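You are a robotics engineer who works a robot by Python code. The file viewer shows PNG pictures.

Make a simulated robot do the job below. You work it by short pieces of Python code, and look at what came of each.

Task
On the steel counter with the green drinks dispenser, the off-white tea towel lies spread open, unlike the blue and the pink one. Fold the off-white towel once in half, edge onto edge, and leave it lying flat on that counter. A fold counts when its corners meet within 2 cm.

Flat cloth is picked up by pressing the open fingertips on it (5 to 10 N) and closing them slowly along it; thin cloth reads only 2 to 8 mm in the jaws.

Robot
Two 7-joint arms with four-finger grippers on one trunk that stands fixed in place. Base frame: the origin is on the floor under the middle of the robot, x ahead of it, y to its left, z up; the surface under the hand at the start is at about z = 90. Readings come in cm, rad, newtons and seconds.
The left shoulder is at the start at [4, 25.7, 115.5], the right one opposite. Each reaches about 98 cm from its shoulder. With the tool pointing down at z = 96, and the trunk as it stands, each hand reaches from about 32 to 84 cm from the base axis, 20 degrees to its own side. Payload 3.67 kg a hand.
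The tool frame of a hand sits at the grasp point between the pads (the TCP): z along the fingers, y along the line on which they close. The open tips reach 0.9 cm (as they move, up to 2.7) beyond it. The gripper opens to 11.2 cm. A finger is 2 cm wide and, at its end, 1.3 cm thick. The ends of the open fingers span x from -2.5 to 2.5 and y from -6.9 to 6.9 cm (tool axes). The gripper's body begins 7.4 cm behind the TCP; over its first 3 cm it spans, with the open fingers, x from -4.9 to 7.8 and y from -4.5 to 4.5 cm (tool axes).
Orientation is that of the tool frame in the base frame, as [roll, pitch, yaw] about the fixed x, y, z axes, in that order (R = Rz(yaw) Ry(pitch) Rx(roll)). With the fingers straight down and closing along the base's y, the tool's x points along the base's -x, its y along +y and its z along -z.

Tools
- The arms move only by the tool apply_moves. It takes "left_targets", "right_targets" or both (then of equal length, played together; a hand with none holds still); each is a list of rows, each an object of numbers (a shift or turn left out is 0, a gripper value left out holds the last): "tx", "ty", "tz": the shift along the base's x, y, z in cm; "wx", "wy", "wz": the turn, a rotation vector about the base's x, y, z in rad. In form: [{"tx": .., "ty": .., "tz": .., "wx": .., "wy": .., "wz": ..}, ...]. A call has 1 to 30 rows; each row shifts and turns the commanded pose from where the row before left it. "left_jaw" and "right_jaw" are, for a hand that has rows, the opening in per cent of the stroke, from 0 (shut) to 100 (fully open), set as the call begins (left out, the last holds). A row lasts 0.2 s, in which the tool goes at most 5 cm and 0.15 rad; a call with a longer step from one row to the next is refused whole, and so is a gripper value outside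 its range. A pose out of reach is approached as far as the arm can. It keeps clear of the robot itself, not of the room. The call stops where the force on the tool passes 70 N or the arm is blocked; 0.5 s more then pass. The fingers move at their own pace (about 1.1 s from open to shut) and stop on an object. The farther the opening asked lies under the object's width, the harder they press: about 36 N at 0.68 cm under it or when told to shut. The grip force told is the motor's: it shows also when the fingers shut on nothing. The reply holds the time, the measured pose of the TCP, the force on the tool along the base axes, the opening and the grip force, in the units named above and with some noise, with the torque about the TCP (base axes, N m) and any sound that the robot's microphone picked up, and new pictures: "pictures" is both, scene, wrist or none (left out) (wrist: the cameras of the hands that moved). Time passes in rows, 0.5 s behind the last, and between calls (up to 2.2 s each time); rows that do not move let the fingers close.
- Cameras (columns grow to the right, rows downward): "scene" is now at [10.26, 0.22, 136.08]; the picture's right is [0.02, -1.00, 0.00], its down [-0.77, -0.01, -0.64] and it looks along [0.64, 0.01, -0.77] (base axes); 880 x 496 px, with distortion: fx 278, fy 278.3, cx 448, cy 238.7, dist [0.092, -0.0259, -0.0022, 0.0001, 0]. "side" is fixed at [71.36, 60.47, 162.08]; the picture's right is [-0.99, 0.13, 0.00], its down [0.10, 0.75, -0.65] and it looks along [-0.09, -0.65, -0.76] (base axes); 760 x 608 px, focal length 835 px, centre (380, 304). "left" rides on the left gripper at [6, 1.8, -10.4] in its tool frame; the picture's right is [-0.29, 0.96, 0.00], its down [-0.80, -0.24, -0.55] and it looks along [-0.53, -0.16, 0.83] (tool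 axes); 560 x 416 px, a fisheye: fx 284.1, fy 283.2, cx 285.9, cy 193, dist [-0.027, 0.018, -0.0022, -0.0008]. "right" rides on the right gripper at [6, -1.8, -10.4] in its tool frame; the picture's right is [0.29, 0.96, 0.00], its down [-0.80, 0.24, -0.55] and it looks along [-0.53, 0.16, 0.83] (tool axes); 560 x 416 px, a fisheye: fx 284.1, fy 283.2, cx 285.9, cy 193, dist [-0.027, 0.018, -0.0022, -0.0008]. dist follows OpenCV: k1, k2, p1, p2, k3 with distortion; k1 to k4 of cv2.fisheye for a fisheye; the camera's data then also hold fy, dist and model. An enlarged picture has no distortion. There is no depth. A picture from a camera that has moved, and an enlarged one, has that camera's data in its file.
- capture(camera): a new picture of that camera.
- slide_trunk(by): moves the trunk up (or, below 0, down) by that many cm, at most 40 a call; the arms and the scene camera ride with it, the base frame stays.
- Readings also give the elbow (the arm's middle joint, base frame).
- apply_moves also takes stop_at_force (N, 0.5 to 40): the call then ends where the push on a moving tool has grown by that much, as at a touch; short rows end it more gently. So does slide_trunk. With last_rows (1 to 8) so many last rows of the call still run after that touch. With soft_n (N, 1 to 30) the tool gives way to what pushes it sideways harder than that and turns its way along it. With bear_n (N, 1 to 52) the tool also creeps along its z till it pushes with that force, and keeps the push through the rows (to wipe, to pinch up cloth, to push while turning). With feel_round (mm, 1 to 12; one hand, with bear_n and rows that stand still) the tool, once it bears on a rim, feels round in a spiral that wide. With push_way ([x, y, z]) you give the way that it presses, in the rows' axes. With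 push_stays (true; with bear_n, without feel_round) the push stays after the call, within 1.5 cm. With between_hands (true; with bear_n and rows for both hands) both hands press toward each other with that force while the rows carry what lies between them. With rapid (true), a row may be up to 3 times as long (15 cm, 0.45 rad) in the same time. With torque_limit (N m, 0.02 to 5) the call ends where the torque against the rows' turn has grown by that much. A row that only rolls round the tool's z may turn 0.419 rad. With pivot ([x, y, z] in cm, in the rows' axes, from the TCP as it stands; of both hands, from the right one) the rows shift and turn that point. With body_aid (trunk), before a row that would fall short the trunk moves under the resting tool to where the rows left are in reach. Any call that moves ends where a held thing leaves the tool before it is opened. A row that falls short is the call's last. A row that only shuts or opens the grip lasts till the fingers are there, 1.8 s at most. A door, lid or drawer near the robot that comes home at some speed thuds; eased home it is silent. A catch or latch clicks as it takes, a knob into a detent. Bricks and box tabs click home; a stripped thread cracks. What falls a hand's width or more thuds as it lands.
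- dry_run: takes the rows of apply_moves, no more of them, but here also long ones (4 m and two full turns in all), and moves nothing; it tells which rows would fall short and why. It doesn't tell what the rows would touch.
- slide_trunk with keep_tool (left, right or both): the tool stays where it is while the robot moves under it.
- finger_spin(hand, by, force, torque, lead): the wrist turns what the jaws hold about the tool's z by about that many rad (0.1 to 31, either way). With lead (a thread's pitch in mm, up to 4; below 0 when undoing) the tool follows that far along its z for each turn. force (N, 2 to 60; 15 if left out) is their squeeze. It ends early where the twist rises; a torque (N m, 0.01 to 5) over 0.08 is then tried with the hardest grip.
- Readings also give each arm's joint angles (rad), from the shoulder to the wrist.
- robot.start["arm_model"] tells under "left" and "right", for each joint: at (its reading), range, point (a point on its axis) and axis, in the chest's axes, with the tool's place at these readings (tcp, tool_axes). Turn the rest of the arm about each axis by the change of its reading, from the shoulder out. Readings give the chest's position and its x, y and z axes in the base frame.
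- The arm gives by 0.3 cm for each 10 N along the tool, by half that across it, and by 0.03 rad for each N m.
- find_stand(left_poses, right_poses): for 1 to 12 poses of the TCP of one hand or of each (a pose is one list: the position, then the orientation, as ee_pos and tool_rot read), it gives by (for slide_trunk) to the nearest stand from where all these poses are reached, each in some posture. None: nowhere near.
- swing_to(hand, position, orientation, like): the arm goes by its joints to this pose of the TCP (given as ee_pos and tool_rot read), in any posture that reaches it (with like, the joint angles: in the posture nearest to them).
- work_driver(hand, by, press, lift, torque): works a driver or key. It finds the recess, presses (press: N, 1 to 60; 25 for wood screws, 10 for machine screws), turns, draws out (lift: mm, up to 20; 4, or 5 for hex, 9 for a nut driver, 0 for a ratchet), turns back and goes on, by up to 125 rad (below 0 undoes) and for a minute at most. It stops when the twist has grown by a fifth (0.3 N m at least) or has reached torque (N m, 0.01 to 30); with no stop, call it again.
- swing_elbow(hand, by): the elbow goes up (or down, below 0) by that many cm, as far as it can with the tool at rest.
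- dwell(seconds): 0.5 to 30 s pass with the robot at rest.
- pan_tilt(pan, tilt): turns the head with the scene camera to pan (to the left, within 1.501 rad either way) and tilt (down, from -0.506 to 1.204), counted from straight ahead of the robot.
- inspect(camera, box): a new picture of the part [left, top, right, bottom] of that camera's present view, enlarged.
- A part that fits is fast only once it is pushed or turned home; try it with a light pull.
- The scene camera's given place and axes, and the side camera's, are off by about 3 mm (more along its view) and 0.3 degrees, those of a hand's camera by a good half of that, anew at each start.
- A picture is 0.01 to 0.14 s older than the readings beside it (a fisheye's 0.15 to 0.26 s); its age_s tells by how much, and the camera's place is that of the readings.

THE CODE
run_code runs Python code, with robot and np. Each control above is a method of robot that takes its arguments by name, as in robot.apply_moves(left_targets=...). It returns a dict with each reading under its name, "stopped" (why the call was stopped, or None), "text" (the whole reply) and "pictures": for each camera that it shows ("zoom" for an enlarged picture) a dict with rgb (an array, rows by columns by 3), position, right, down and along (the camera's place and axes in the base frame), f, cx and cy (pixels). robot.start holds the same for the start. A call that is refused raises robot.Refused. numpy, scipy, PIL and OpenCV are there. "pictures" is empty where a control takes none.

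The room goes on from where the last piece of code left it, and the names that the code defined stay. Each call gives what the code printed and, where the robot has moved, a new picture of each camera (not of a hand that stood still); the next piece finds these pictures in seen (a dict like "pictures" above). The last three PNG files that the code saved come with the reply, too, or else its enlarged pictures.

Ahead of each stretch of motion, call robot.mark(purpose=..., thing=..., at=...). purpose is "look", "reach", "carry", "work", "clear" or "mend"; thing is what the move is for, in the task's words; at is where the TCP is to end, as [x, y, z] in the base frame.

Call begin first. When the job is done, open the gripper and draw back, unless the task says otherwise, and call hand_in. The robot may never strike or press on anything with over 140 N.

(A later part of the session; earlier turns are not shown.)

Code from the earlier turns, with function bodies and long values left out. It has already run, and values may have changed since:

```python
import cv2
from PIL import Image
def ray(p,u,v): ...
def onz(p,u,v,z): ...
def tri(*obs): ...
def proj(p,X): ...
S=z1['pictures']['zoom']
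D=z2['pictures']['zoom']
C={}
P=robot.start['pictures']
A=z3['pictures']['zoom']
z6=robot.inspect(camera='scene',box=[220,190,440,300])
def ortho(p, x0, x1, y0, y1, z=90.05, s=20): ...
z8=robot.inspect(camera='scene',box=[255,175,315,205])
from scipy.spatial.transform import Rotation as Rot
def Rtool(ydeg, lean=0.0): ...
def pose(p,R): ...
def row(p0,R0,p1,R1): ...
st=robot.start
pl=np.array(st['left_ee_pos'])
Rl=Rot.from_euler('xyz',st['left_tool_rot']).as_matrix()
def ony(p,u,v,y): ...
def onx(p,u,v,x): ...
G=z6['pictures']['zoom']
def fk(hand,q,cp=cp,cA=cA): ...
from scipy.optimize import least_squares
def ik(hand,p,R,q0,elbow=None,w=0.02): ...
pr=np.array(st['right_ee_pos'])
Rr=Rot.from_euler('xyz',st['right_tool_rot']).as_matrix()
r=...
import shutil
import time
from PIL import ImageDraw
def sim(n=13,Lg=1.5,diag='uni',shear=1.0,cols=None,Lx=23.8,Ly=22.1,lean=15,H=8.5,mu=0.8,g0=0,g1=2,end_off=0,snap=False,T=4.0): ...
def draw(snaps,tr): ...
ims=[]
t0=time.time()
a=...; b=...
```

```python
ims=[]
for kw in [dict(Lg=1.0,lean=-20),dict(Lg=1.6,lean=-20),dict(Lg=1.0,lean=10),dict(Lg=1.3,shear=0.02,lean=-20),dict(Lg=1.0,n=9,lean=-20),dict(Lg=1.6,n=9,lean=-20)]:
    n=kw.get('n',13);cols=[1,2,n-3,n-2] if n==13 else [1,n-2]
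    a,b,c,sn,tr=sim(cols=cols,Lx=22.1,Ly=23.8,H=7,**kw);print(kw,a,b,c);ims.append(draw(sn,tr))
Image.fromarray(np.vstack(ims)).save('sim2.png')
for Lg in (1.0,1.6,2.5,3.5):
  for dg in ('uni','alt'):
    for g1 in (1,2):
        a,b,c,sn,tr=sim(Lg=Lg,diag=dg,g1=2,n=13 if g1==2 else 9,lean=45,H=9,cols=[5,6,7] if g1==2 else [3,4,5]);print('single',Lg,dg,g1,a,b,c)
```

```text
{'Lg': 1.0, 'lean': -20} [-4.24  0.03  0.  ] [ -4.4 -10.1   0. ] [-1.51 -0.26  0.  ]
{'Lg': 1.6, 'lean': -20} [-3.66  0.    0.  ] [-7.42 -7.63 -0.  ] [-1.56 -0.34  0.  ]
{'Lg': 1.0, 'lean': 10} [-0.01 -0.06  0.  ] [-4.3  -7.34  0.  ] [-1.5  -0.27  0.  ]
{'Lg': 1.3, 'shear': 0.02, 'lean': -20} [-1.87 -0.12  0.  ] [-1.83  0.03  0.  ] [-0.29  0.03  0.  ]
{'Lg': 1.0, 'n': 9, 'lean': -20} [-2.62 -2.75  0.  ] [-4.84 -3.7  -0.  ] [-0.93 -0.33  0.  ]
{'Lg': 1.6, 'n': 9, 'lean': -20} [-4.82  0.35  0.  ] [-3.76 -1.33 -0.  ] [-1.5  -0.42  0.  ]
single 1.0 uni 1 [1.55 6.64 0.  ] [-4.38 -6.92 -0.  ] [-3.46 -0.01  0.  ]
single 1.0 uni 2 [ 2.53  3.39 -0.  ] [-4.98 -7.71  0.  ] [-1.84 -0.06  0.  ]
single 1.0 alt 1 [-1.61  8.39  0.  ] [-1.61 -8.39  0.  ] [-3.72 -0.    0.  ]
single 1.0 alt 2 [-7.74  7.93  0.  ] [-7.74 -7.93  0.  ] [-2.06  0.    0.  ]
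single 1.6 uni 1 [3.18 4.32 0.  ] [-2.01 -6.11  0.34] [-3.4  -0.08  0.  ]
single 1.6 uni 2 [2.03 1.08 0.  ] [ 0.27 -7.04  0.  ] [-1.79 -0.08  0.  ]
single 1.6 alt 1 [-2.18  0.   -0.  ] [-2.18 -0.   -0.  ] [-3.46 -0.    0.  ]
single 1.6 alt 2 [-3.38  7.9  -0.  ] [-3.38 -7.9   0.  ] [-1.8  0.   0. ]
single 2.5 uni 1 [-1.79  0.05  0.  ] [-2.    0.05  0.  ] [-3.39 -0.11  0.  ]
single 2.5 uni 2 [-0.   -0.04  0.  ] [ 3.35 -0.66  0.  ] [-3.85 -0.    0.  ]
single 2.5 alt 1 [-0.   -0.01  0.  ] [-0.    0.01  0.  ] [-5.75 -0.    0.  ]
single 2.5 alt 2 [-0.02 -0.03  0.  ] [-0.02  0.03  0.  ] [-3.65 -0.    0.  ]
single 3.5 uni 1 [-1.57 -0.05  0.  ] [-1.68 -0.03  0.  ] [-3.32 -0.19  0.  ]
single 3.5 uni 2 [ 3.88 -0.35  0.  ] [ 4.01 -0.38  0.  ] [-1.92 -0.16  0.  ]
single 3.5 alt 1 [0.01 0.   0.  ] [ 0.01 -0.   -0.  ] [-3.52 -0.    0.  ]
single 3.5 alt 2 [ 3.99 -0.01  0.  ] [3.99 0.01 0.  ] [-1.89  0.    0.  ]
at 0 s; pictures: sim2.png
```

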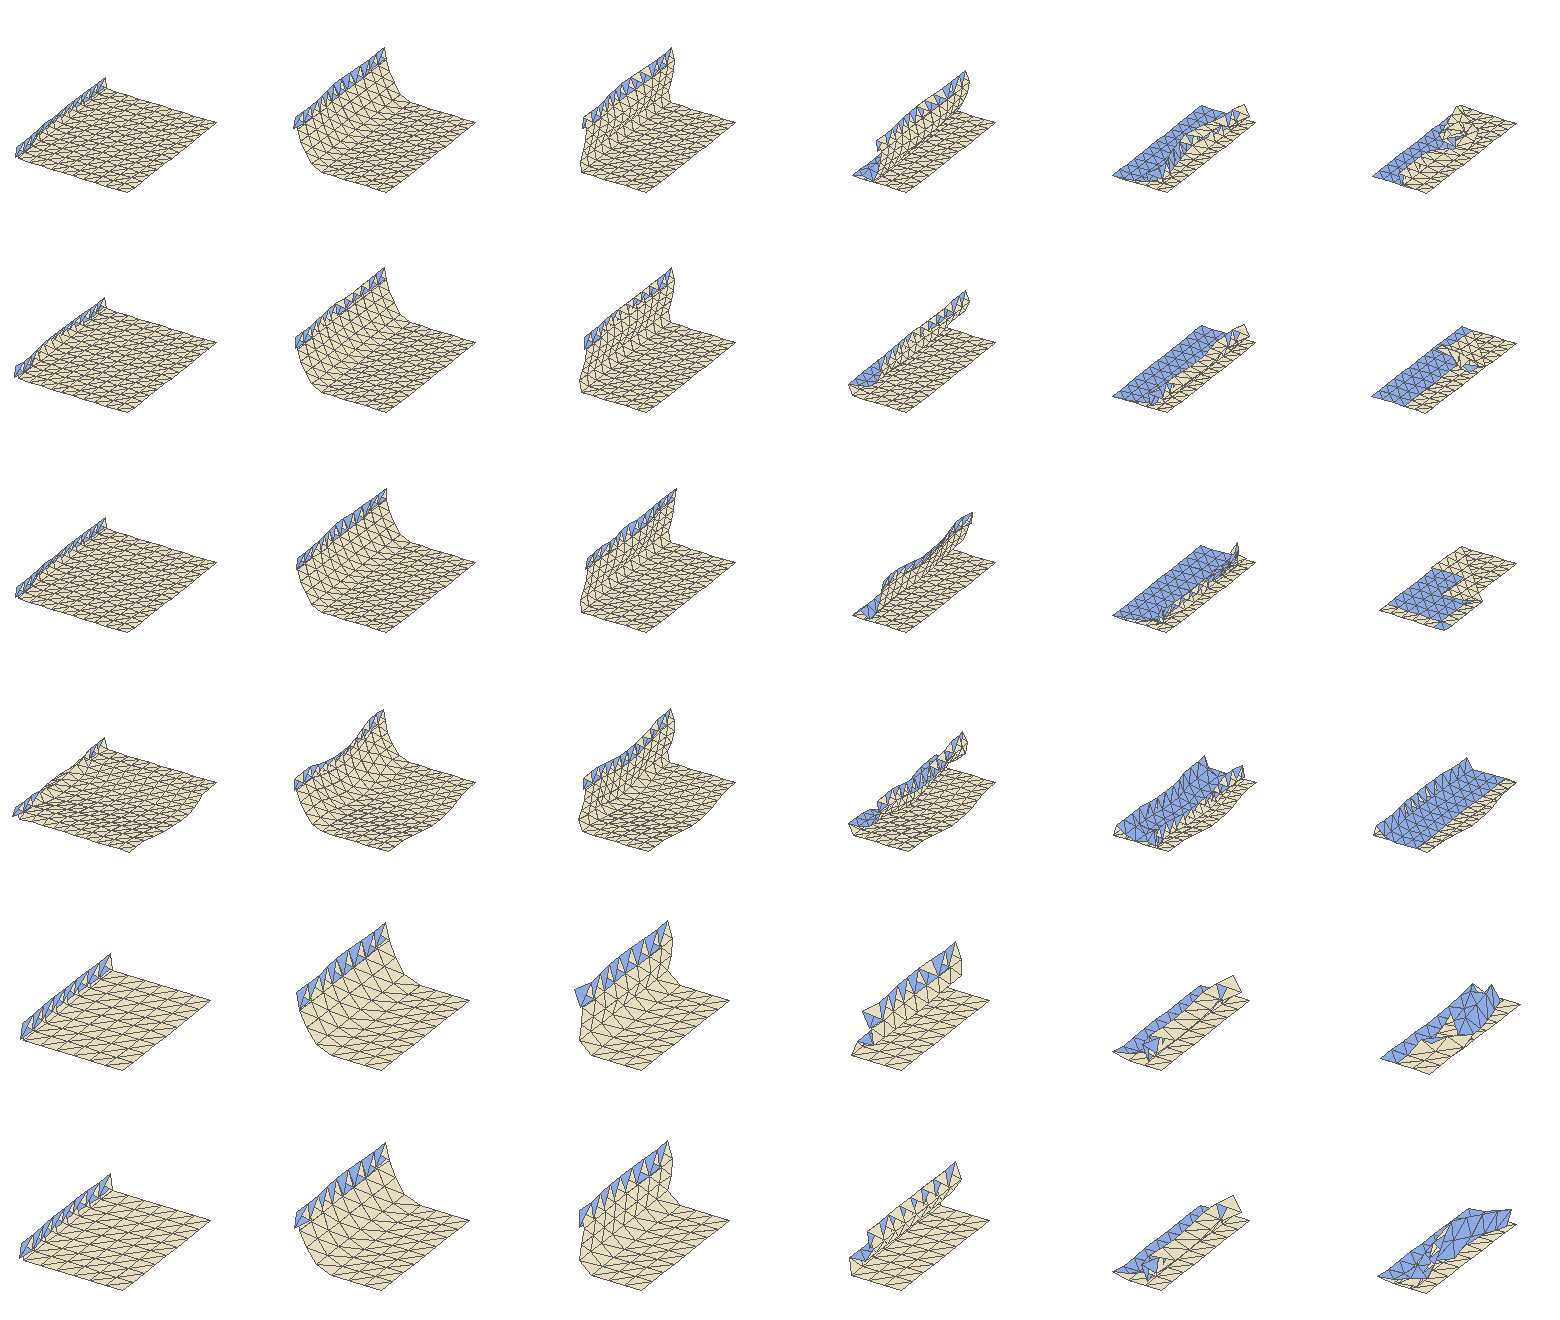

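```python
from scipy.ndimage import map_coordinates,gaussian_filter1d
def trace(Pa,Pb,cam='side',nseg=3,wpx=127):
    Pa=np.array([Pa[0],Pa[1],90.05]);Pb=np.array([Pb[0],Pb[1],90.05]);Ln=np.linalg.norm(Pb-Pa);e=(Pb-Pa)/Ln;nn=np.cross([0,0,1.],e)
    out=[]
    for k in range(nseg):
        s0,s1=Ln*k/nseg,Ln*(k+1)/nseg;c=proj(P[cam],Pa+e*(s0+s1)/2)
        z=robot.inspect(camera=cam,box=[int(c[0]-wpx/2),int(c[1]-wpx*.4),int(c[0]+wpx/2),int(c[1]+wpx*.4)])['pictures']['zoom']
        g=z['rgb'].astype(float).mean(2);ts=np.arange(-1.3,1.3,0.005)
        for s in np.arange(s0,s1,0.05):
            d=Pa+e*s+ts[:,None]*nn-z['position'];dd=d@z['along']
            v=map_coordinates(g,[z['cy']+z['f']*(d@z['down'])/dd,z['cx']+z['f']*(d@z['right'])/dd],order=1,mode='nearest')
            gr=np.abs(gaussian_filter1d(v,3,order=1));i=gr.argmax();lo=max(i-4,0);w_=gr[lo:i+5]**4
            out.append((s,(ts[lo:i+5]*w_).sum()/w_.sum()))
    return np.array(out)
im=Image.new('RGB',(1200,800),'white');dr=ImageDraw.Draw(im)
for k,(a,b) in enumerate([([86.59,9.19],[67.62,20.63]),([74.55,-11.39],[55.57,0.04]),([74.55,-11.39],[86.59,9.19])]):
    t=trace(a,b);y0=130+260*k
    sl=gaussian_filter1d(t[:,1],2,order=1)/0.05
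    dr.line([(20+48*s,y0-100*o) for s,o in t],fill='blue');dr.line([(20+48*s,y0-450*np.clip(o,-.28,.28)) for s,o in zip(t[:,0],sl)],fill='red')
    for s in range(25): dr.line([(20+48*s,y0-4),(20+48*s,y0+4)],fill='black')
im.save('edge.png')
for h,cam,box in (('right','scene',[620,0,880,200]),('left','side',[560,0,760,420])):
    z=robot.inspect(camera=cam,box=box)['pictures']['zoom'];im=Image.fromarray(z['rgb']);dr=ImageDraw.Draw(im)
    p,R,pts=fk(h,st[h+'_joint angles'])
    for X in [pts[3]+(pts[5]-pts[3])*u for u in (0,.25,.5,.75,1)]+[pts[6],p]:
        c=proj(z,X);r=z['f']*5/((X-z['position'])@z['along']);dr.ellipse([c[0]-r,c[1]-r,c[0]+r,c[1]+r],outline='red')
    im.save(h+'_arm.png')
```

```text
at 0 s; pictures: edge.png, right_arm.png, left_arm.png
```

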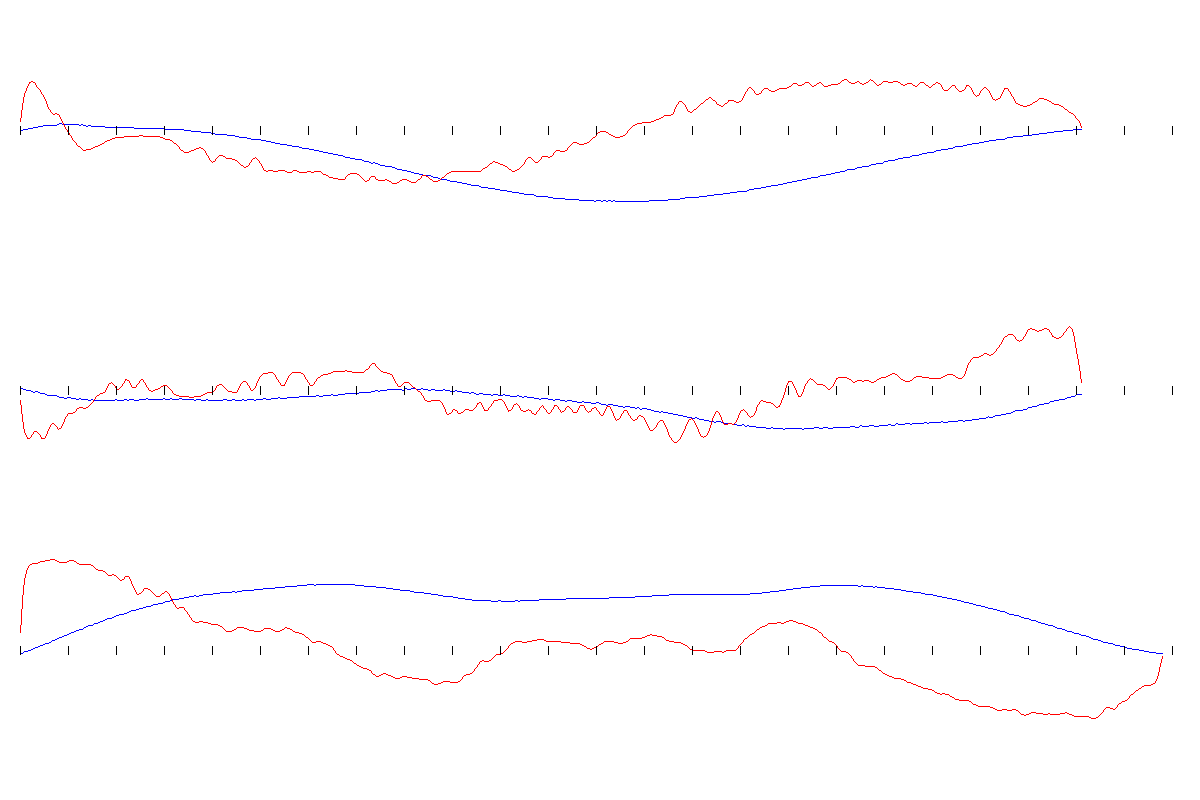

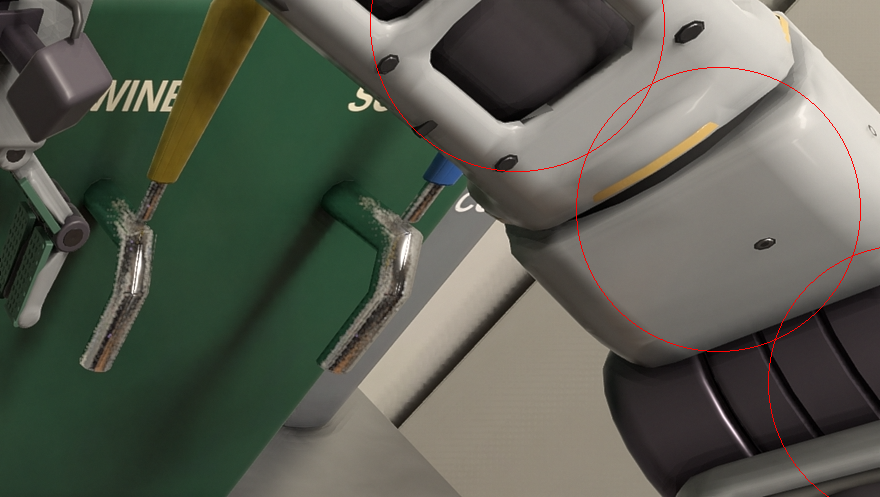

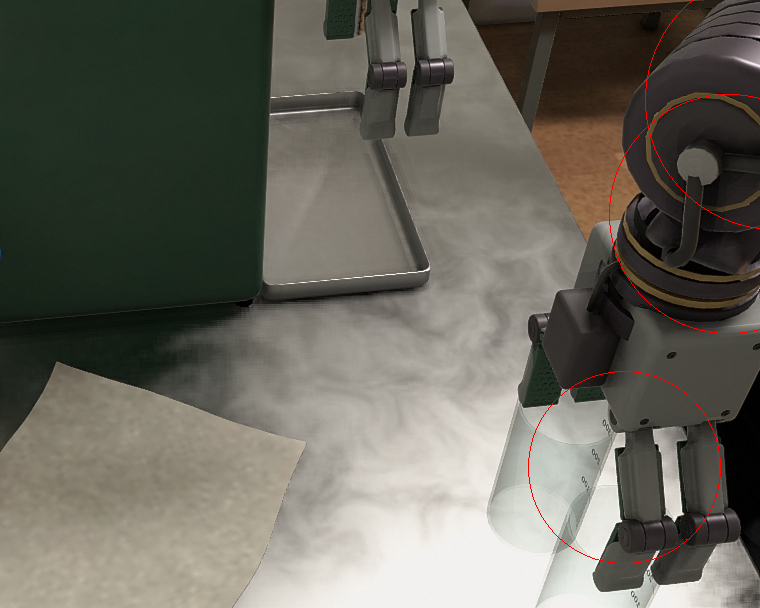

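```python
zz=robot.inspect(camera='side',box=[560,0,760,420])['pictures']['zoom']
zs=robot.inspect(camera='scene',box=[130,0,360,170])['pictures']['zoom']
def boxpts(x0,x1,y0,y1,z0,z1): return [np.array([x,y,z]) for x in (x0,x1) for y in (y0,y1) for z in (z0,z1)]
ims=[]
for z in (zz,zs):
    im=Image.fromarray(z['rgb']);dr=ImageDraw.Draw(im)
    b=[proj(z,pl+Rl@q) for q in boxpts(-4.9,7.8,-4.5,4.5,-7.4,-10.4)]
    for i in range(8):
        for k in (1,2,4):
            if not i&k: dr.line([tuple(b[i]),tuple(b[i|k])],fill='red')
    c=proj(z,pl+Rl@np.array([6,1.8,-10.4]));dr.ellipse([c[0]-4,c[1]-4,c[0]+4,c[1]+4],fill='yellow')
    ims.append(im)
ims[0].save('g1.png');ims[1].save('g2.png')
for z in (121,123,125): print(z,Rl.T@(onz(zz,548,345,z)-pl),Rl.T@(onz(zz,555,293,z)-pl))
```

```text
121 [-4.61 -1.89 -7.98] [-3.1  -5.41 -7.98]
123 [-5.67  0.   -9.98] [-4.23 -3.35 -9.98]
125 [ -6.73   1.89 -11.99] [ -5.36  -1.29 -11.98]
at 0 s; pictures: g1.png, g2.png
```

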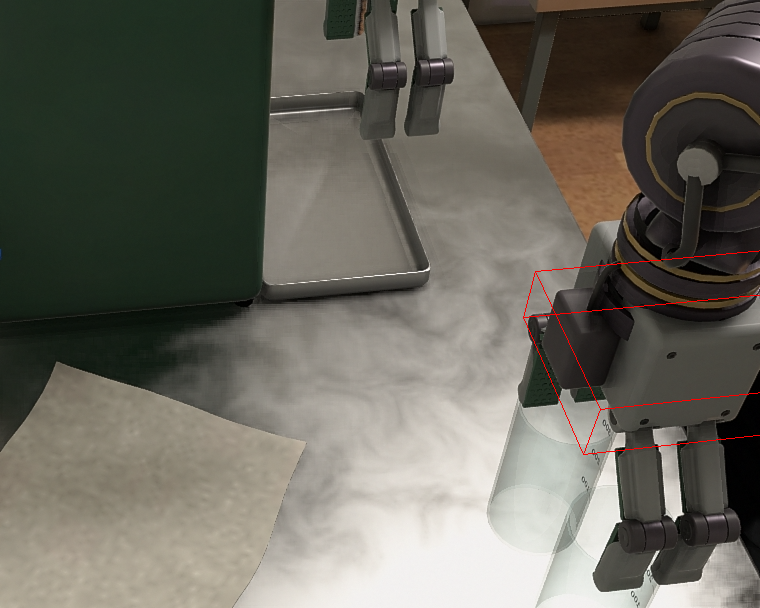

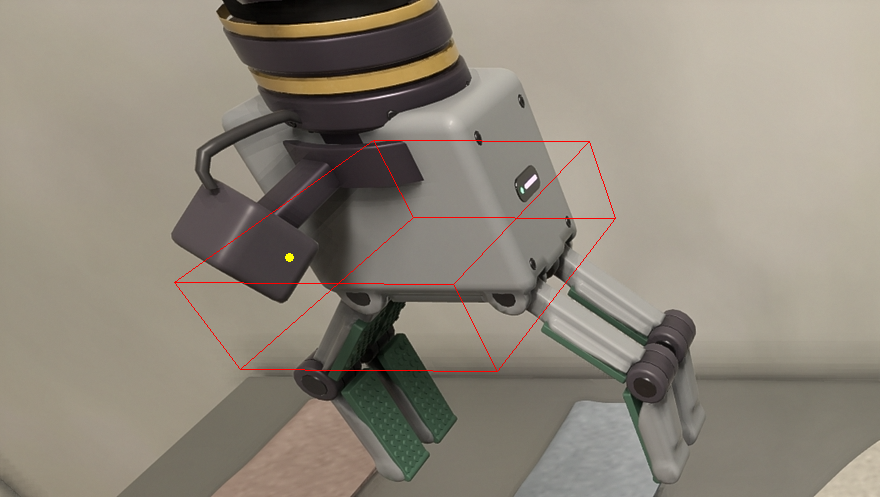

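```python
Nn,Ll,Ff,Rr_=[C[k][:2].copy() for k in ('near','left','far','right')]
e=((Ll-Nn)/np.linalg.norm(Ll-Nn)+(Ff-Rr_)/np.linalg.norm(Ff-Rr_));e/=np.linalg.norm(e);f=np.array([e[1],-e[0]])
hd=np.degrees(np.arctan2(f[1],f[0]));print(e,f,hd)
e3=np.r_[e,0];f3=np.r_[f,0];up=np.array([0,0,1.])
def segd(Pts,a,b):
    a=np.array(a,float);b=np.array(b,float);t=np.clip((Pts-a)@(b-a)/((b-a)@(b-a)),0,1);return np.linalg.norm(Pts-a-t[:,None]*(b-a),axis=1)
def boxd(Pts,lo,hi): return np.linalg.norm(np.maximum(0,np.maximum(np.array(lo)-Pts,Pts-np.array(hi))),axis=1)
def spheres(hand,q,w=3.5):
    p,R,pts=fk(hand,q);S_=[];r=[]
    for u in np.linspace(0,1,8): S_.append(pts[1]+(pts[3]-pts[1])*u);r.append(6.5)
    for u in np.linspace(0,1,17): S_.append(pts[3]+(pts[5]-pts[3])*u);r.append(np.interp(u,[0,.4,.6,.9,1],[6.5,6.5,5,4.5,5.5]))
    sg=1 if hand=='left' else -1
    for t,rr in [((0,0,-16),4),((0,2,-12),3.8),((0,-2,-12),3.8),((0,2,-9.5),3.6),((0,-2,-9.5),3.6),((7,2*sg,-12),2.6),((-3.5,0,-11),2.2)]+[((x,s*(w/2+.7),z),1.2) for x in (-1.5,1.5) for s in (-1,1) for z in (1.5,-1,-3.5)]:
        S_.append(p+R@np.array(t,float));r.append(rr)
    return np.array(S_),np.array(r)
def clear(hand,q,w=3.5):
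    S_,r=spheres(hand,q,w)
    o={'tap':np.minimum(np.minimum(segd(S_,[50.4,-22.9,118],[50.6,-22.9,133]),segd(S_,[48.1,-22.9,111.5],[48.6,-22.9,118])),segd(S_,[49,-22.9,117.6],[57,-22.9,117.6]))-1,
       'disp':boxd(S_,[57.3,-55,90],[84,-15,140]),'valve':np.minimum(segd(S_,[77.5,-9.3,104],[90,-9,103]),segd(S_,[80.4,-9,102],[80.4,-15,102]))-1.2,
       'glass':boxd(S_,[36,6.3,90],[43.4,33.6,102.5]),'wall':89.3-S_[:,0]}
    return {k:round(float((v-r).min()),1) for k,v in o.items()}
rng=np.random.default_rng(0)
gL=np.r_[Ll-2.7*e+2*f,0];gR=np.r_[Nn+2.7*e+2*f,0];print(gL,gR)
q0L=np.array(st['left_joint angles']);q0R=np.array(st['right_joint angles'])
def sols(hand,p,R,n=60):
    rg=np.array(st['arm_model'][hand]['range']);out=[]
    for i in range(n):
        q,er=ik(hand,p,R,rng.uniform(rg[:,0],rg[:,1]),w=0.002)
        if er<0.05: out.append(q)
    return out
def pathinfo(hand,qa,qb,w=11):
    ps=[];cl=[];tl=[]
    for u in np.linspace(0,1,21):
        q=qa+(qb-qa)*u;p,R,pts=fk(hand,q);ps.append(p);cl.append(clear(hand,q,w));tl.append(np.degrees(np.arccos(-R[2,2])))
    ps=np.array(ps)
    return dict(dev=round(segd(ps,ps[0],ps[-1]).max(),1),zmin=round(ps[:,2].min(),1),tilt=round(max(tl)),**{k:min(c[k] for c in cl) for k in cl[0]})
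t0=time.time()
for yd in (hd,hd+180):
    ss=sols('left',gL+up*108,Rtool(yd),40);ss.sort(key=lambda q:np.abs(q-q0L).sum())
    print(yd)
    for q in ss[:14]: print(q,fk('left',q)[2][3],pathinfo('left',q0L,q))
print(time.time()-t0)
```

```text
[0.5  0.86] [ 0.86 -0.5 ] -30.24469059187863
[67.87 17.45  0.  ] [58.56  1.51  0.  ]
-30.24469059187863
code10:34: RuntimeWarning: invalid value encountered in arccos
  q=qa+(qb-qa)*u;p,R,pts=fk(hand,q);ps.append(p);cl.append(clear(hand,q,w));tl.append(np.degrees(np.arccos(-R[2,2])))
Traceback (most recent call last):
  File "code10", line 41, in <module>
    for q in ss[:14]: print(q,fk('left',q)[2][3],pathinfo('left',q0L,q))
                                                 ~~~~~~~~^^^^^^^^^^^^^^
  File "code10", line 36, in pathinfo
    return dict(dev=round(segd(ps,ps[0],ps[-1]).max(),1),zmin=round(ps[:,2].min(),1),tilt=round(max(tl)),**{k:min(c[k] for c in cl) for k in cl[0]})
                                                                                          ~~~~~^^^^^^^^^
ValueError: cannot convert float NaN to integer
at 0 s; pictures: none, as the robot has not moved
```

```python
def pathinfo(hand,qa,qb,w=11):
    ps=[];cl=[];tl=[]
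    for u in np.linspace(0,1,21):
        q=qa+(qb-qa)*u;p,R,pts=fk(hand,q);ps.append(p);cl.append(clear(hand,q,w));tl.append(np.degrees(np.arccos(np.clip(-R[2,2],-1,1))))
    ps=np.array(ps)
    return dict(dev=round(float(segd(ps,ps[0],ps[-1]).max()),1),zmin=round(float(ps[:,2].min()),1),tilt=round(max(tl)),**{k:min(c[k] for c in cl) for k in cl[0]})
t0=time.time()
for yd in (hd,hd+180):
    ss=sols('left',gL+up*108,Rtool(yd),40);ss.sort(key=lambda q:np.abs(q-q0L).sum())
    print(yd)
    for q in ss[:16]: print(q,fk('left',q)[2][3],pathinfo('left',q0L,q))
print(time.time()-t0)
print(clear('right',q0R,11))
```

```text
-30.24469059187863
[ 1.5   0.43 -1.06  1.18  1.31 -1.99 -1.43] [ 37.09  38.   114.75] {'dev': 30.1, 'zmin': 100.7, 'tilt': 27, 'tap': 35.2, 'disp': 26.8, 'valve': 20.6, 'glass': 5.8, 'wall': 13.6}
[ 1.5   0.43 -1.06  1.18  1.31 -1.99 -1.43] [ 37.09  38.   114.75] {'dev': 30.1, 'zmin': 100.7, 'tilt': 27, 'tap': 35.2, 'disp': 26.8, 'valve': 20.6, 'glass': 5.8, 'wall': 13.6}
[ 1.5   0.43 -1.06  1.18  1.31 -1.99 -1.43] [ 37.09  38.   114.75] {'dev': 30.1, 'zmin': 100.7, 'tilt': 27, 'tap': 35.2, 'disp': 26.8, 'valve': 20.6, 'glass': 5.8, 'wall': 13.6}
[ 1.5   0.43 -1.06  1.18  1.31 -1.99 -1.43] [ 37.09  38.   114.75] {'dev': 30.1, 'zmin': 100.7, 'tilt': 27, 'tap': 35.2, 'disp': 26.8, 'valve': 20.6, 'glass': 5.8, 'wall': 13.6}
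[ 1.73  0.5  -1.45  1.18  1.62 -1.8  -1.4 ] [ 35.92  39.83 120.9 ] {'dev': 27.8, 'zmin': 100.9, 'tilt': 34, 'tap': 35.2, 'disp': 26.8, 'valve': 20.6, 'glass': 8.1, 'wall': 13.6}
[ 2.02  0.47 -1.95  1.18  2.   -1.58 -1.46] [ 34.06  38.92 128.54] {'dev': 24.8, 'zmin': 100.4, 'tilt': 43, 'tap': 35.2, 'disp': 26.8, 'valve': 20.6, 'glass': 6.5, 'wall': 13.6}
[ 1.56  0.46 -1.17  1.18 -1.74  1.93  1.73] [ 36.8   38.75 116.45] {'dev': 46.8, 'zmin': 106.7, 'tilt': 117, 'tap': 35.2, 'disp': 25.2, 'valve': 19.2, 'glass': 7.4, 'wall': 12.7}
[ 1.65  0.49 -1.33  1.18 -1.61  1.86  1.74] [ 36.32  39.51 118.97] {'dev': 46.4, 'zmin': 106.8, 'tilt': 115, 'tap': 35.2, 'disp': 24.2, 'valve': 18.6, 'glass': 8.1, 'wall': 12.0}
[ 1.87  0.5  -1.7   1.18 -1.33  1.69  1.72] [ 35.04  39.81 124.75] {'dev': 45.3, 'zmin': 106.7, 'tilt': 111, 'tap': 32.8, 'disp': 21.6, 'valve': 16.4, 'glass': 8.1, 'wall': 9.7}
[ 2.04  0.46 -1.99  1.18 -1.11  1.56  1.67] [ 33.86  38.65 129.24] {'dev': 43.9, 'zmin': 106.3, 'tilt': 108, 'tap': 30.7, 'disp': 19.1, 'valve': 14.1, 'glass': 8.1, 'wall': 7.7}
[ 2.06  0.45 -2.02  1.18 -1.09  1.55  1.67] [ 33.75  38.48 129.64] {'dev': 43.7, 'zmin': 106.2, 'tilt': 108, 'tap': 30.4, 'disp': 18.8, 'valve': 13.8, 'glass': 8.1, 'wall': 7.5}
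[ 2.1   0.43 -2.11  1.18 -1.01  1.51  1.64] [ 33.35  37.82 130.98] {'dev': 43.1, 'zmin': 106.0, 'tilt': 107, 'tap': 29.3, 'disp': 18.0, 'valve': 13.0, 'glass': 8.1, 'wall': 6.9}
149.75530940812138
[ 1.5   0.43 -1.06  1.18  1.31 -1.99  1.72] [ 37.09  38.   114.75] {'dev': 30.1, 'zmin': 100.7, 'tilt': 27, 'tap': 32.2, 'disp': 24.8, 'valve': 20.6, 'glass': 5.8, 'wall': 14.1}
[ 1.5   0.43 -1.06  1.18  1.31 -1.99  1.72] [ 37.09  38.   114.75] {'dev': 30.1, 'zmin': 100.7, 'tilt': 27, 'tap': 32.2, 'disp': 24.8, 'valve': 20.6, 'glass': 5.8, 'wall': 14.1}
[ 1.5   0.43 -1.06  1.18  1.31 -1.99  1.72] [ 37.09  38.   114.75] {'dev': 30.1, 'zmin': 100.7, 'tilt': 27, 'tap': 32.2, 'disp': 24.8, 'valve': 20.6, 'glass': 5.8, 'wall': 14.1}
[ 1.5   0.43 -1.06  1.18  1.31 -1.99  1.72] [ 37.09  38.   114.75] {'dev': 30.1, 'zmin': 100.7, 'tilt': 27, 'tap': 32.2, 'disp': 24.8, 'valve': 20.6, 'glass': 5.8, 'wall': 14.1}
[ 1.5   0.43 -1.06  1.18  1.31 -1.99  1.72] [ 37.09  38.01 114.75] {'dev': 30.1, 'zmin': 100.7, 'tilt': 27, 'tap': 32.2, 'disp': 24.8, 'valve': 20.6, 'glass': 5.8, 'wall': 14.1}
[ 1.92  0.49 -1.78  1.18  1.87 -1.65  1.71] [ 34.71  39.61 126.05] {'dev': 25.8, 'zmin': 100.7, 'tilt': 40, 'tap': 32.2, 'disp': 24.8, 'valve': 20.6, 'glass': 8.1, 'wall': 14.1}
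[ 2.02  0.46 -1.95  1.18  2.   -1.57  1.68] [ 34.02  38.87 128.67] {'dev': 24.7, 'zmin': 100.4, 'tilt': 44, 'tap': 32.2, 'disp': 24.8, 'valve': 20.4, 'glass': 7.5, 'wall': 14.1}
[ 2.14  0.41 -2.17  1.18  2.18 -1.48  1.63] [ 33.07  37.26 131.92] {'dev': 23.3, 'zmin': 99.9, 'tilt': 49, 'tap': 32.2, 'disp': 24.5, 'valve': 19.4, 'glass': 6.1, 'wall': 14.1}
[ 1.5   0.43 -1.06  1.18 -1.83  1.99 -1.43] [ 37.09  38.01 114.76] {'dev': 47.1, 'zmin': 106.7, 'tilt': 118, 'tap': 32.2, 'disp': 24.8, 'valve': 20.0, 'glass': 5.8, 'wall': 12.7}
[ 1.69  0.49 -1.39  1.18 -1.57  1.83 -1.4 ] [ 36.14  39.69 119.87] {'dev': 46.3, 'zmin': 106.8, 'tilt': 115, 'tap': 32.2, 'disp': 24.8, 'valve': 18.9, 'glass': 8.1, 'wall': 11.6}
[ 1.91  0.49 -1.76  1.18 -1.29  1.66 -1.43] [ 34.81  39.68 125.65] {'dev': 45.1, 'zmin': 106.6, 'tilt': 111, 'tap': 31.1, 'disp': 22.4, 'valve': 16.5, 'glass': 8.1, 'wall': 9.8}
[ 1.93  0.49 -1.8   1.18 -1.25  1.64 -1.44] [ 34.63  39.54 126.37] {'dev': 44.9, 'zmin': 106.6, 'tilt': 110, 'tap': 30.7, 'disp': 22.0, 'valve': 16.2, 'glass': 8.1, 'wall': 9.5}
11.373088598251343
{'tap': 0.7, 'disp': 3.8, 'valve': 26.9, 'glass': 15.6, 'wall': 34.6}
at 0 s; pictures: none, as the robot has not moved
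```

```python
def tcp_from_tip(tip,R): return tip-R[:,2]*2.7
def elbow_family(hand,p,R,q0):
    out=[]
    sh=np.array([4,25.6 if hand=='left' else -25.5,115.5]);wr=p-R[:,2]*22.2;ax=(wr-sh)/np.linalg.norm(wr-sh)
    o=np.cross(up,ax)*(1 if hand=='left' else -1);o/=np.linalg.norm(o);u=np.cross(ax,o)*(1 if hand=='left' else -1)
    for ang in (0,20,40,60):
        el=sh+ax*30+100*(u*np.cos(np.radians(ang))+o*np.sin(np.radians(ang)))
        q,er=ik(hand,p,R,q0,elbow=el,w=0.001);q,er=ik(hand,p,R,q,w=0.01);out.append((ang,q,er))
    return out
qRs=np.array([2.1,0.1,-2.3,1.2,-0.5,1.3,0.])
print('pinch')
for ang,q,er in elbow_family('right',gR+up*92.7,Rtool(hd),qRs): print(ang,q,round(er,2),fk('right',q)[2][3],clear('right',q))
for drag in (0,5,8):
  for lean in (0,-10,-18):
    R=Rtool(hd,lean);tip=np.r_[Rr_+2.7*e-(3.0+1.4+drag)*f,90.7];p=tcp_from_tip(tip,R)
    tl=np.r_[Ff-2.7*e-(3.0+1.4+drag)*f,90.7];pL=tcp_from_tip(tl,R)
    print('drag',drag,'lean',lean,'left wrist dist',round(np.linalg.norm(pL-R[:,2]*22.2-[4,25.7,115.5]),1))
    for ang,q,er in elbow_family('right',p,R,qRs)[:3]: print('   ',ang,q,round(er,2),fk('right',q)[2][3],clear('right',q))
```

```text
pinch
0 [ 2.26 -0.08 -2.55  1.44 -0.5   0.96 -0.28] 0.0 [ 32.69 -21.05 135.56] {'tap': 5.6, 'disp': 6.7, 'valve': 14.8, 'glass': 10.3, 'wall': 25.2}
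20 [ 2.26 -0.08 -2.55  1.44 -0.5   0.96 -0.28] 0.0 [ 32.69 -21.05 135.56] {'tap': 5.6, 'disp': 6.7, 'valve': 14.8, 'glass': 10.3, 'wall': 25.2}
40 [ 2.13  0.08 -2.34  1.44 -0.82  1.07 -0.11] 0.0 [ 35.08 -25.98 132.18] {'tap': 2.3, 'disp': 4.8, 'valve': 14.8, 'glass': 10.3, 'wall': 25.2}
60 [ 1.93  0.22 -2.05  1.44 -1.15  1.25  0.02] 0.0 [ 37.21 -30.44 126.29] {'tap': -0.6, 'disp': 3.2, 'valve': 14.8, 'glass': 10.3, 'wall': 25.2}
drag 0 lean 0 left wrist dist 79.0
    0 [ 1.97 -0.01 -2.55  0.89 -0.58  1.22 -0.55] 0.0 [ 37.34 -23.17 126.79] {'tap': -2.1, 'disp': -4.0, 'valve': -0.6, 'glass': 24.6, 'wall': 11.7}
    20 [ 1.97 -0.01 -2.55  0.89 -0.58  1.22 -0.55] 0.0 [ 37.34 -23.17 126.79] {'tap': -2.1, 'disp': -4.0, 'valve': -0.6, 'glass': 24.6, 'wall': 11.7}
    40 [ 1.93  0.04 -2.4   0.89 -0.74  1.26 -0.5 ] 0.0 [ 37.8  -24.82 125.57] {'tap': -3.2, 'disp': -4.8, 'valve': -0.6, 'glass': 24.9, 'wall': 11.7}
drag 0 lean -10 left wrist dist 74.9
    0 [ 2.06 -0.01 -2.55  1.08 -0.76  1.06 -0.38] 0.0 [ 36.22 -23.47 129.73] {'tap': -0.6, 'disp': -1.5, 'valve': 1.5, 'glass': 23.2, 'wall': 13.4}
    20 [ 2.06 -0.01 -2.55  1.08 -0.76  1.06 -0.38] 0.0 [ 36.21 -23.47 129.73] {'tap': -0.6, 'disp': -1.5, 'valve': 1.5, 'glass': 23.2, 'wall': 13.4}
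    40 [ 2.    0.07 -2.39  1.08 -0.95  1.13 -0.31] 0.0 [ 36.98 -25.83 128.01] {'tap': -2.2, 'disp': -2.3, 'valve': 1.5, 'glass': 23.2, 'wall': 13.4}
drag 0 lean -18 left wrist dist 71.8
    0 [ 2.11 -0.01 -2.55  1.21 -0.93  0.97 -0.21] 0.0 [ 35.46 -23.22 131.3 ] {'tap': 0.8, 'disp': 0.6, 'valve': 3.3, 'glass': 21.0, 'wall': 13.6}
    20 [ 2.11 -0.01 -2.55  1.21 -0.93  0.97 -0.21] 0.0 [ 35.46 -23.22 131.3 ] {'tap': 0.8, 'disp': 0.6, 'valve': 3.3, 'glass': 21.0, 'wall': 13.6}
    40 [ 2.04  0.08 -2.38  1.21 -1.13  1.06 -0.14] 0.0 [ 36.5  -26.14 129.2 ] {'tap': -1.1, 'disp': -0.5, 'valve': 3.3, 'glass': 21.0, 'wall': 13.6}
drag 5 lean 0 left wrist dist 74.3
    0 [ 2.08 -0.01 -2.55  1.11 -0.57  1.12 -0.45] 0.0 [ 35.93 -23.45 130.35] {'tap': -0.3, 'disp': -1.0, 'valve': 4.2, 'glass': 20.8, 'wall': 16.0}
    20 [ 2.08 -0.01 -2.55  1.11 -0.57  1.12 -0.45] 0.0 [ 35.93 -23.45 130.35] {'tap': -0.3, 'disp': -1.0, 'valve': 4.2, 'glass': 20.8, 'wall': 16.0}
    40 [ 2.01  0.08 -2.39  1.11 -0.77  1.18 -0.37] 0.0 [ 36.77 -25.95 128.53] {'tap': -2.0, 'disp': -2.0, 'valve': 4.2, 'glass': 20.8, 'wall': 16.0}
drag 5 lean -10 left wrist dist 70.2
    0 [ 2.15 -0.02 -2.55  1.26 -0.75  1.   -0.27] 0.0 [ 34.74 -22.97 132.63] {'tap': 1.7, 'disp': 1.8, 'valve': 6.5, 'glass': 18.3, 'wall': 17.7}
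    20 [ 2.15 -0.02 -2.55  1.26 -0.75  1.   -0.27] 0.0 [ 34.74 -22.97 132.64] {'tap': 1.7, 'disp': 1.8, 'valve': 6.5, 'glass': 18.3, 'wall': 17.7}
    40 [ 2.07  0.09 -2.37  1.26 -0.98  1.09 -0.18] 0.0 [ 36.03 -26.29 130.26] {'tap': -0.5, 'disp': 0.5, 'valve': 6.5, 'glass': 18.3, 'wall': 17.7}
drag 5 lean -18 left wrist dist 67.1
    0 [ 2.2  -0.04 -2.55  1.36 -0.92  0.93 -0.1 ] 0.0 [ 33.91 -22.19 133.91] {'tap': 3.5, 'disp': 4.2, 'valve': 8.2, 'glass': 16.3, 'wall': 17.9}
    20 [ 2.2  -0.04 -2.55  1.36 -0.92  0.93 -0.1 ] 0.0 [ 33.91 -22.19 133.91] {'tap': 3.5, 'disp': 4.2, 'valve': 8.2, 'glass': 16.3, 'wall': 17.9}
    40 [ 2.09  0.09 -2.36  1.36 -1.17  1.05 -0.01] 0.0 [ 35.64 -26.22 131.08] {'tap': 0.9, 'disp': 2.7, 'valve': 8.2, 'glass': 16.3, 'wall': 17.9}
drag 8 lean 0 left wrist dist 71.5
    0 [ 2.14 -0.01 -2.55  1.22 -0.56  1.08 -0.39] 0.0 [ 35.04 -23.18 132.11] {'tap': 1.1, 'disp': 0.9, 'valve': 7.2, 'glass': 17.9, 'wall': 18.6}
    20 [ 2.14 -0.01 -2.55  1.22 -0.56  1.08 -0.39] 0.0 [ 35.04 -23.18 132.11] {'tap': 1.1, 'disp': 0.9, 'valve': 7.2, 'glass': 17.9, 'wall': 18.6}
    40 [ 2.06  0.09 -2.37  1.22 -0.78  1.15 -0.29] 0.0 [ 36.19 -26.26 129.9 ] {'tap': -1.0, 'disp': -0.3, 'valve': 7.2, 'glass': 17.9, 'wall': 18.6}
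drag 8 lean -10 left wrist dist 67.4
    0 [ 2.21 -0.04 -2.55  1.35 -0.74  0.96 -0.21] 0.0 [ 33.76 -22.29 134.18] {'tap': 3.4, 'disp': 4.0, 'valve': 9.5, 'glass': 15.3, 'wall': 20.3}
    20 [ 2.21 -0.04 -2.55  1.35 -0.74  0.96 -0.21] 0.0 [ 33.76 -22.29 134.18] {'tap': 3.4, 'disp': 4.0, 'valve': 9.5, 'glass': 15.3, 'wall': 20.3}
    40 [ 2.1   0.09 -2.35  1.35 -1.    1.07 -0.1 ] 0.0 [ 35.51 -26.32 131.35] {'tap': 0.7, 'disp': 2.5, 'valve': 9.5, 'glass': 15.3, 'wall': 20.3}
drag 8 lean -18 left wrist dist 64.3
    0 [ 2.25 -0.07 -2.55  1.44 -0.91  0.9  -0.04] 0.0 [ 32.86 -21.19 135.34] {'tap': 5.5, 'disp': 6.6, 'valve': 11.2, 'glass': 13.4, 'wall': 20.5}
    20 [ 2.25 -0.07 -2.55  1.44 -0.91  0.9  -0.04] 0.0 [ 32.86 -21.19 135.34] {'tap': 5.5, 'disp': 6.6, 'valve': 11.2, 'glass': 13.4, 'wall': 20.5}
    40 [ 2.12  0.08 -2.34  1.44 -1.19  1.05  0.07] 0.0 [ 35.17 -26.05 132.01] {'tap': 2.2, 'disp': 4.7, 'valve': 11.2, 'glass': 13.4, 'wall': 20.5}
at 0 s; pictures: none, as the robot has not moved
```

```python
import itertools
def sim2(h,ns,nl,cases,law='lin',mode=1):
    # ns: segments of short leg, nl: of long leg; mode 1: short leg on the crease side, -1: on the outer side
    B_=len(cases);Lg,lean,H,fw=[np.array(c,float) for c in zip(*cases)];lean=np.radians(lean)
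    nf=int(round(7.5/h));n=nf+nl+ns+1;th=0.15
    X=np.zeros((B_,n,2));ax=np.stack([np.sin(lean),np.cos(lean)],1);lat=np.stack([np.cos(lean),-np.sin(lean)],1)
    tip=np.stack([0*H,H],1)
    base=tip-ax*0.12+lat*mode*th/2
    for i in range(nl+1): X[:,nf+i]=base+ax*i*h
    for i in range(1,ns+1): X[:,nf+nl+i]=base+ax*(nl*h-i*h*0.995)-lat*mode*th
    for i in range(nf-1,-1,-1):
        dz=np.minimum(X[:,i+1,1],h*0.6);X[:,i,1]=X[:,i+1,1]-dz;X[:,i,0]=X[:,i+1,0]-np.sqrt(h*h-dz*dz)
    X0=X.copy();full=X[:,0,0]+(n-1)*h;V=0*X;dt=2e-4;m=np.ones(n)*h;m[-1]=h/2
    us=np.array([.25,.5,.75,1.]);W=np.zeros((4*(n-1),n))
    for i in range(n-1):
        for k,u in enumerate(us): W[4*i+k,i]=1-u;W[4*i+k,i+1]=u
    Bb=(981*Lg**3/h)[:,None];kc=2e5*h
    ii,jj=np.meshgrid(np.arange(n),np.arange(n-1),indexing='ij');ok=((ii-jj>=2)|(jj-ii>=1))&(ii>=nf)&(jj>=nf-3);ii=ii[ok];jj=jj[ok]
    Ai=np.eye(n)[ii];Aj=np.eye(n)[jj];Aj1=np.eye(n)[jj+1];ang_prev=None
    for k in range(int(1.9/dt)):
        t=k*dt;F=np.zeros_like(X)
        d=X[:,1:]-X[:,:-1];l=np.linalg.norm(d,axis=2);tn=d/l[...,None];dv=((V[:,1:]-V[:,:-1])*tn).sum(2)
        Fs=(4e5*h*(l-h+dv*2e-4))[...,None]*tn;F[:,:-1]+=Fs;F[:,1:]-=Fs
        a=np.arctan2(tn[:,:-1,0]*tn[:,1:,1]-tn[:,:-1,1]*tn[:,1:,0],(tn[:,:-1]*tn[:,1:]).sum(2))
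        M=Bb*(a if law=='lin' else np.sin(a));nr=np.stack([-tn[...,1],tn[...,0]],-1)/l[...,None]
        F[:,2:]-=M[...,None]*nr[:,1:];F[:,:-2]-=M[...,None]*nr[:,:-1];F[:,1:-1]+=M[...,None]*(nr[:,1:]+nr[:,:-1])
        op=np.clip((t-0.3)*5,0,2.2);u=np.clip((t-0.3)/0.6,0,1);lift=np.clip((t-1.0)*10,0,5)
        c=tip+np.stack([fw*u,0*fw+lift],1)
        Pp=np.einsum('sn,bnd->bsd',W,X);Vp=np.einsum('sn,bnd->bsd',W,V)
        for sg in (-1,1):
            rel=Pp-c[:,None];a1=(rel*lat[:,None]).sum(2)*sg-(th/2+op);a2=(rel*ax[:,None]).sum(2)
            q1=a1-np.clip(a1,0.3,1.0);q2=np.minimum(a2-0.3,0);ds=np.hypot(q1,q2)+1e-9;pen=np.maximum(0,0.3-ds)
            nn=(q1/ds)[...,None]*lat[:,None]*sg+(q2/ds)[...,None]*ax[:,None]
            vf=lat*sg*(5 if 0.3<t<0.74 else 0)+np.stack([fw/0.6*(0.3<t<0.9),0*fw+10*(1<t<1.5)],1)
            vr=Vp-vf[:,None];vn=(vr*nn).sum(2);vt=vr-vn[...,None]*nn;fn=np.maximum(0,kc*pen*(1-0.05*vn))
            Fc=fn[...,None]*(nn-0.9*vt/np.maximum(np.linalg.norm(vt,axis=2,keepdims=True),1.0));F+=np.einsum('sn,bsd->bnd',W,Fc)
        r=X[:,ii]-X[:,jj];uu=np.clip((r*tn[:,jj]).sum(2)/l[:,jj],0,1);r=r-uu[...,None]*d[:,jj];ds=np.linalg.norm(r,axis=2)+1e-9
        fn=kc*2*np.maximum(0,th-ds);nn=r/ds[...,None];vr=V[:,ii]-V[:,jj]*(1-uu[...,None])-V[:,jj+1]*uu[...,None];vn=(vr*nn).sum(2);vt=vr-vn[...,None]*nn
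        Fc=(fn*np.maximum(0,1-0.05*vn))[...,None]*(nn-0.6*vt/np.maximum(np.linalg.norm(vt,axis=2,keepdims=True),0.5))
        F+=np.einsum('sn,bsd->bnd',Ai,Fc)-np.einsum('sn,bsd->bnd',Aj,Fc*(1-uu[...,None]))-np.einsum('sn,bsd->bnd',Aj1,Fc*uu[...,None])
        V+=dt*(F/m[:,None]-8*V);V[...,1]-=981*dt
        pen=np.maximum(0,-(X[...,1]/dt+V[...,1]));V[...,1]+=pen;V[...,0]*=np.maximum(0,1-0.7*pen/(np.abs(V[...,0])+1e-9))
        if t<0.3: V[:,nf+1:]=0
        X+=V*dt
    return X[:,-1,0]-full,X[...,1].max(1)
var=list(itertools.product((-10,0,20),(0.4,1.3),(0,2.0)))
print('variants (lean,H,forward):',var)
for mode in (1,-1):
  for h,ns,nl in ((1.4,1,1),(0.8,2,2),(2.0,1,1)):
    cases=[(Lg,)+v for Lg in (0.6,0.9,1.3) for v in var]
    er,hh=sim2(h,ns,nl,cases,mode=mode);print('mode',mode,'h',h,ns);print(np.round(er.reshape(3,-1),1))
```

```text
variants (lean,H,forward): [(-10, 0.4, 0), (-10, 0.4, 2.0), (-10, 1.3, 0), (-10, 1.3, 2.0), (0, 0.4, 0), (0, 0.4, 2.0), (0, 1.3, 0), (0, 1.3, 2.0), (20, 0.4, 0), (20, 0.4, 2.0), (20, 1.3, 0), (20, 1.3, 2.0)]
mode 1 h 1.4 1
[[-3.2 -2.5 -5.4 -2.6 -2.8 -2.8 -5.5 -3.9 -2.8 -2.8 -4.4 -2.8]
 [-0.4  0.3 -5.4 -5.4 -0.  -0.  -5.5 -5.5  0.   0.  -5.6 -5.6]
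 [-0.4  0.3  0.2  0.2  0.  -0.   0.1  0.1  0.  -0.   0.   0. ]]
mode 1 h 0.8 2
[[-3.5 -4.5 -4.6 -4.6 -3.2 -4.8 -4.7 -4.7 -4.8 -3.2 -4.7 -4.7]
 [-0.3  0.3 -4.2  0.2 -4.3  0.  -4.2  0.1 -4.3  0.  -4.3  0.1]
 [-0.4  0.2  0.2  0.2  0.   0.   0.2  0.1  0.  -0.   0.1  0.1]]
mode 1 h 2.0 1
[[-4.4 -3.8 -5.4 -4.  -4.  -4.  -5.1 -4.  -4.  -4.  -4.  -4.9]
 [-4.4 -3.8 -5.9 -4.  -4.  -4.  -6.  -5.8 -4.  -4.  -5.9 -5.9]
 [-0.4  0.2 -8.   0.  -0.   0.  -8.  -8.  -8.  -0.  -0.   0. ]]
mode -1 h 1.4 1
[[-2.  -2.  -2.8 -2.  -2.1 -2.1 -2.  -1.9 -2.4 -2.4 -2.1 -2. ]
 [-0.3  0.2  0.1  0.1  0.   0.   0.   0.1 -2.3 -0.   0.   0. ]
 [-0.3  0.2  0.1  0.1  0.   0.   0.1  0.1 -2.1 -2.   0.1  0.1]]
mode -1 h 0.8 2
[[-2.9 -2.7 -1.1 -1.1 -2.9 -2.8 -1.1 -1.1 -2.8 -2.9 -1.1 -1.1]
 [-0.4  0.3  0.1  0.2  0.   0.   0.1  0.2 -2.6 -2.3 -1.7 -1. ]
 [-0.4  0.3  0.3  0.2  0.   0.   0.3  0.2 -2.5 -2.   0.1  0.1]]
mode -1 h 2.0 1
[[-4.3 -3.7 -4.  -4.  -3.8 -3.8 -4.  -4.  -4.  -4.  -4.  -4. ]
 [-2.9 -2.6 -4.  -2.8 -4.  -4.  -2.9 -2.7 -3.6 -3.6 -2.9 -3.6]
 [-0.3  0.3  0.   0.  -3.5 -3.2  0.   0.  -3.6 -3.5  0.   0. ]]
at 0 s; pictures: none, as the robot has not moved
```

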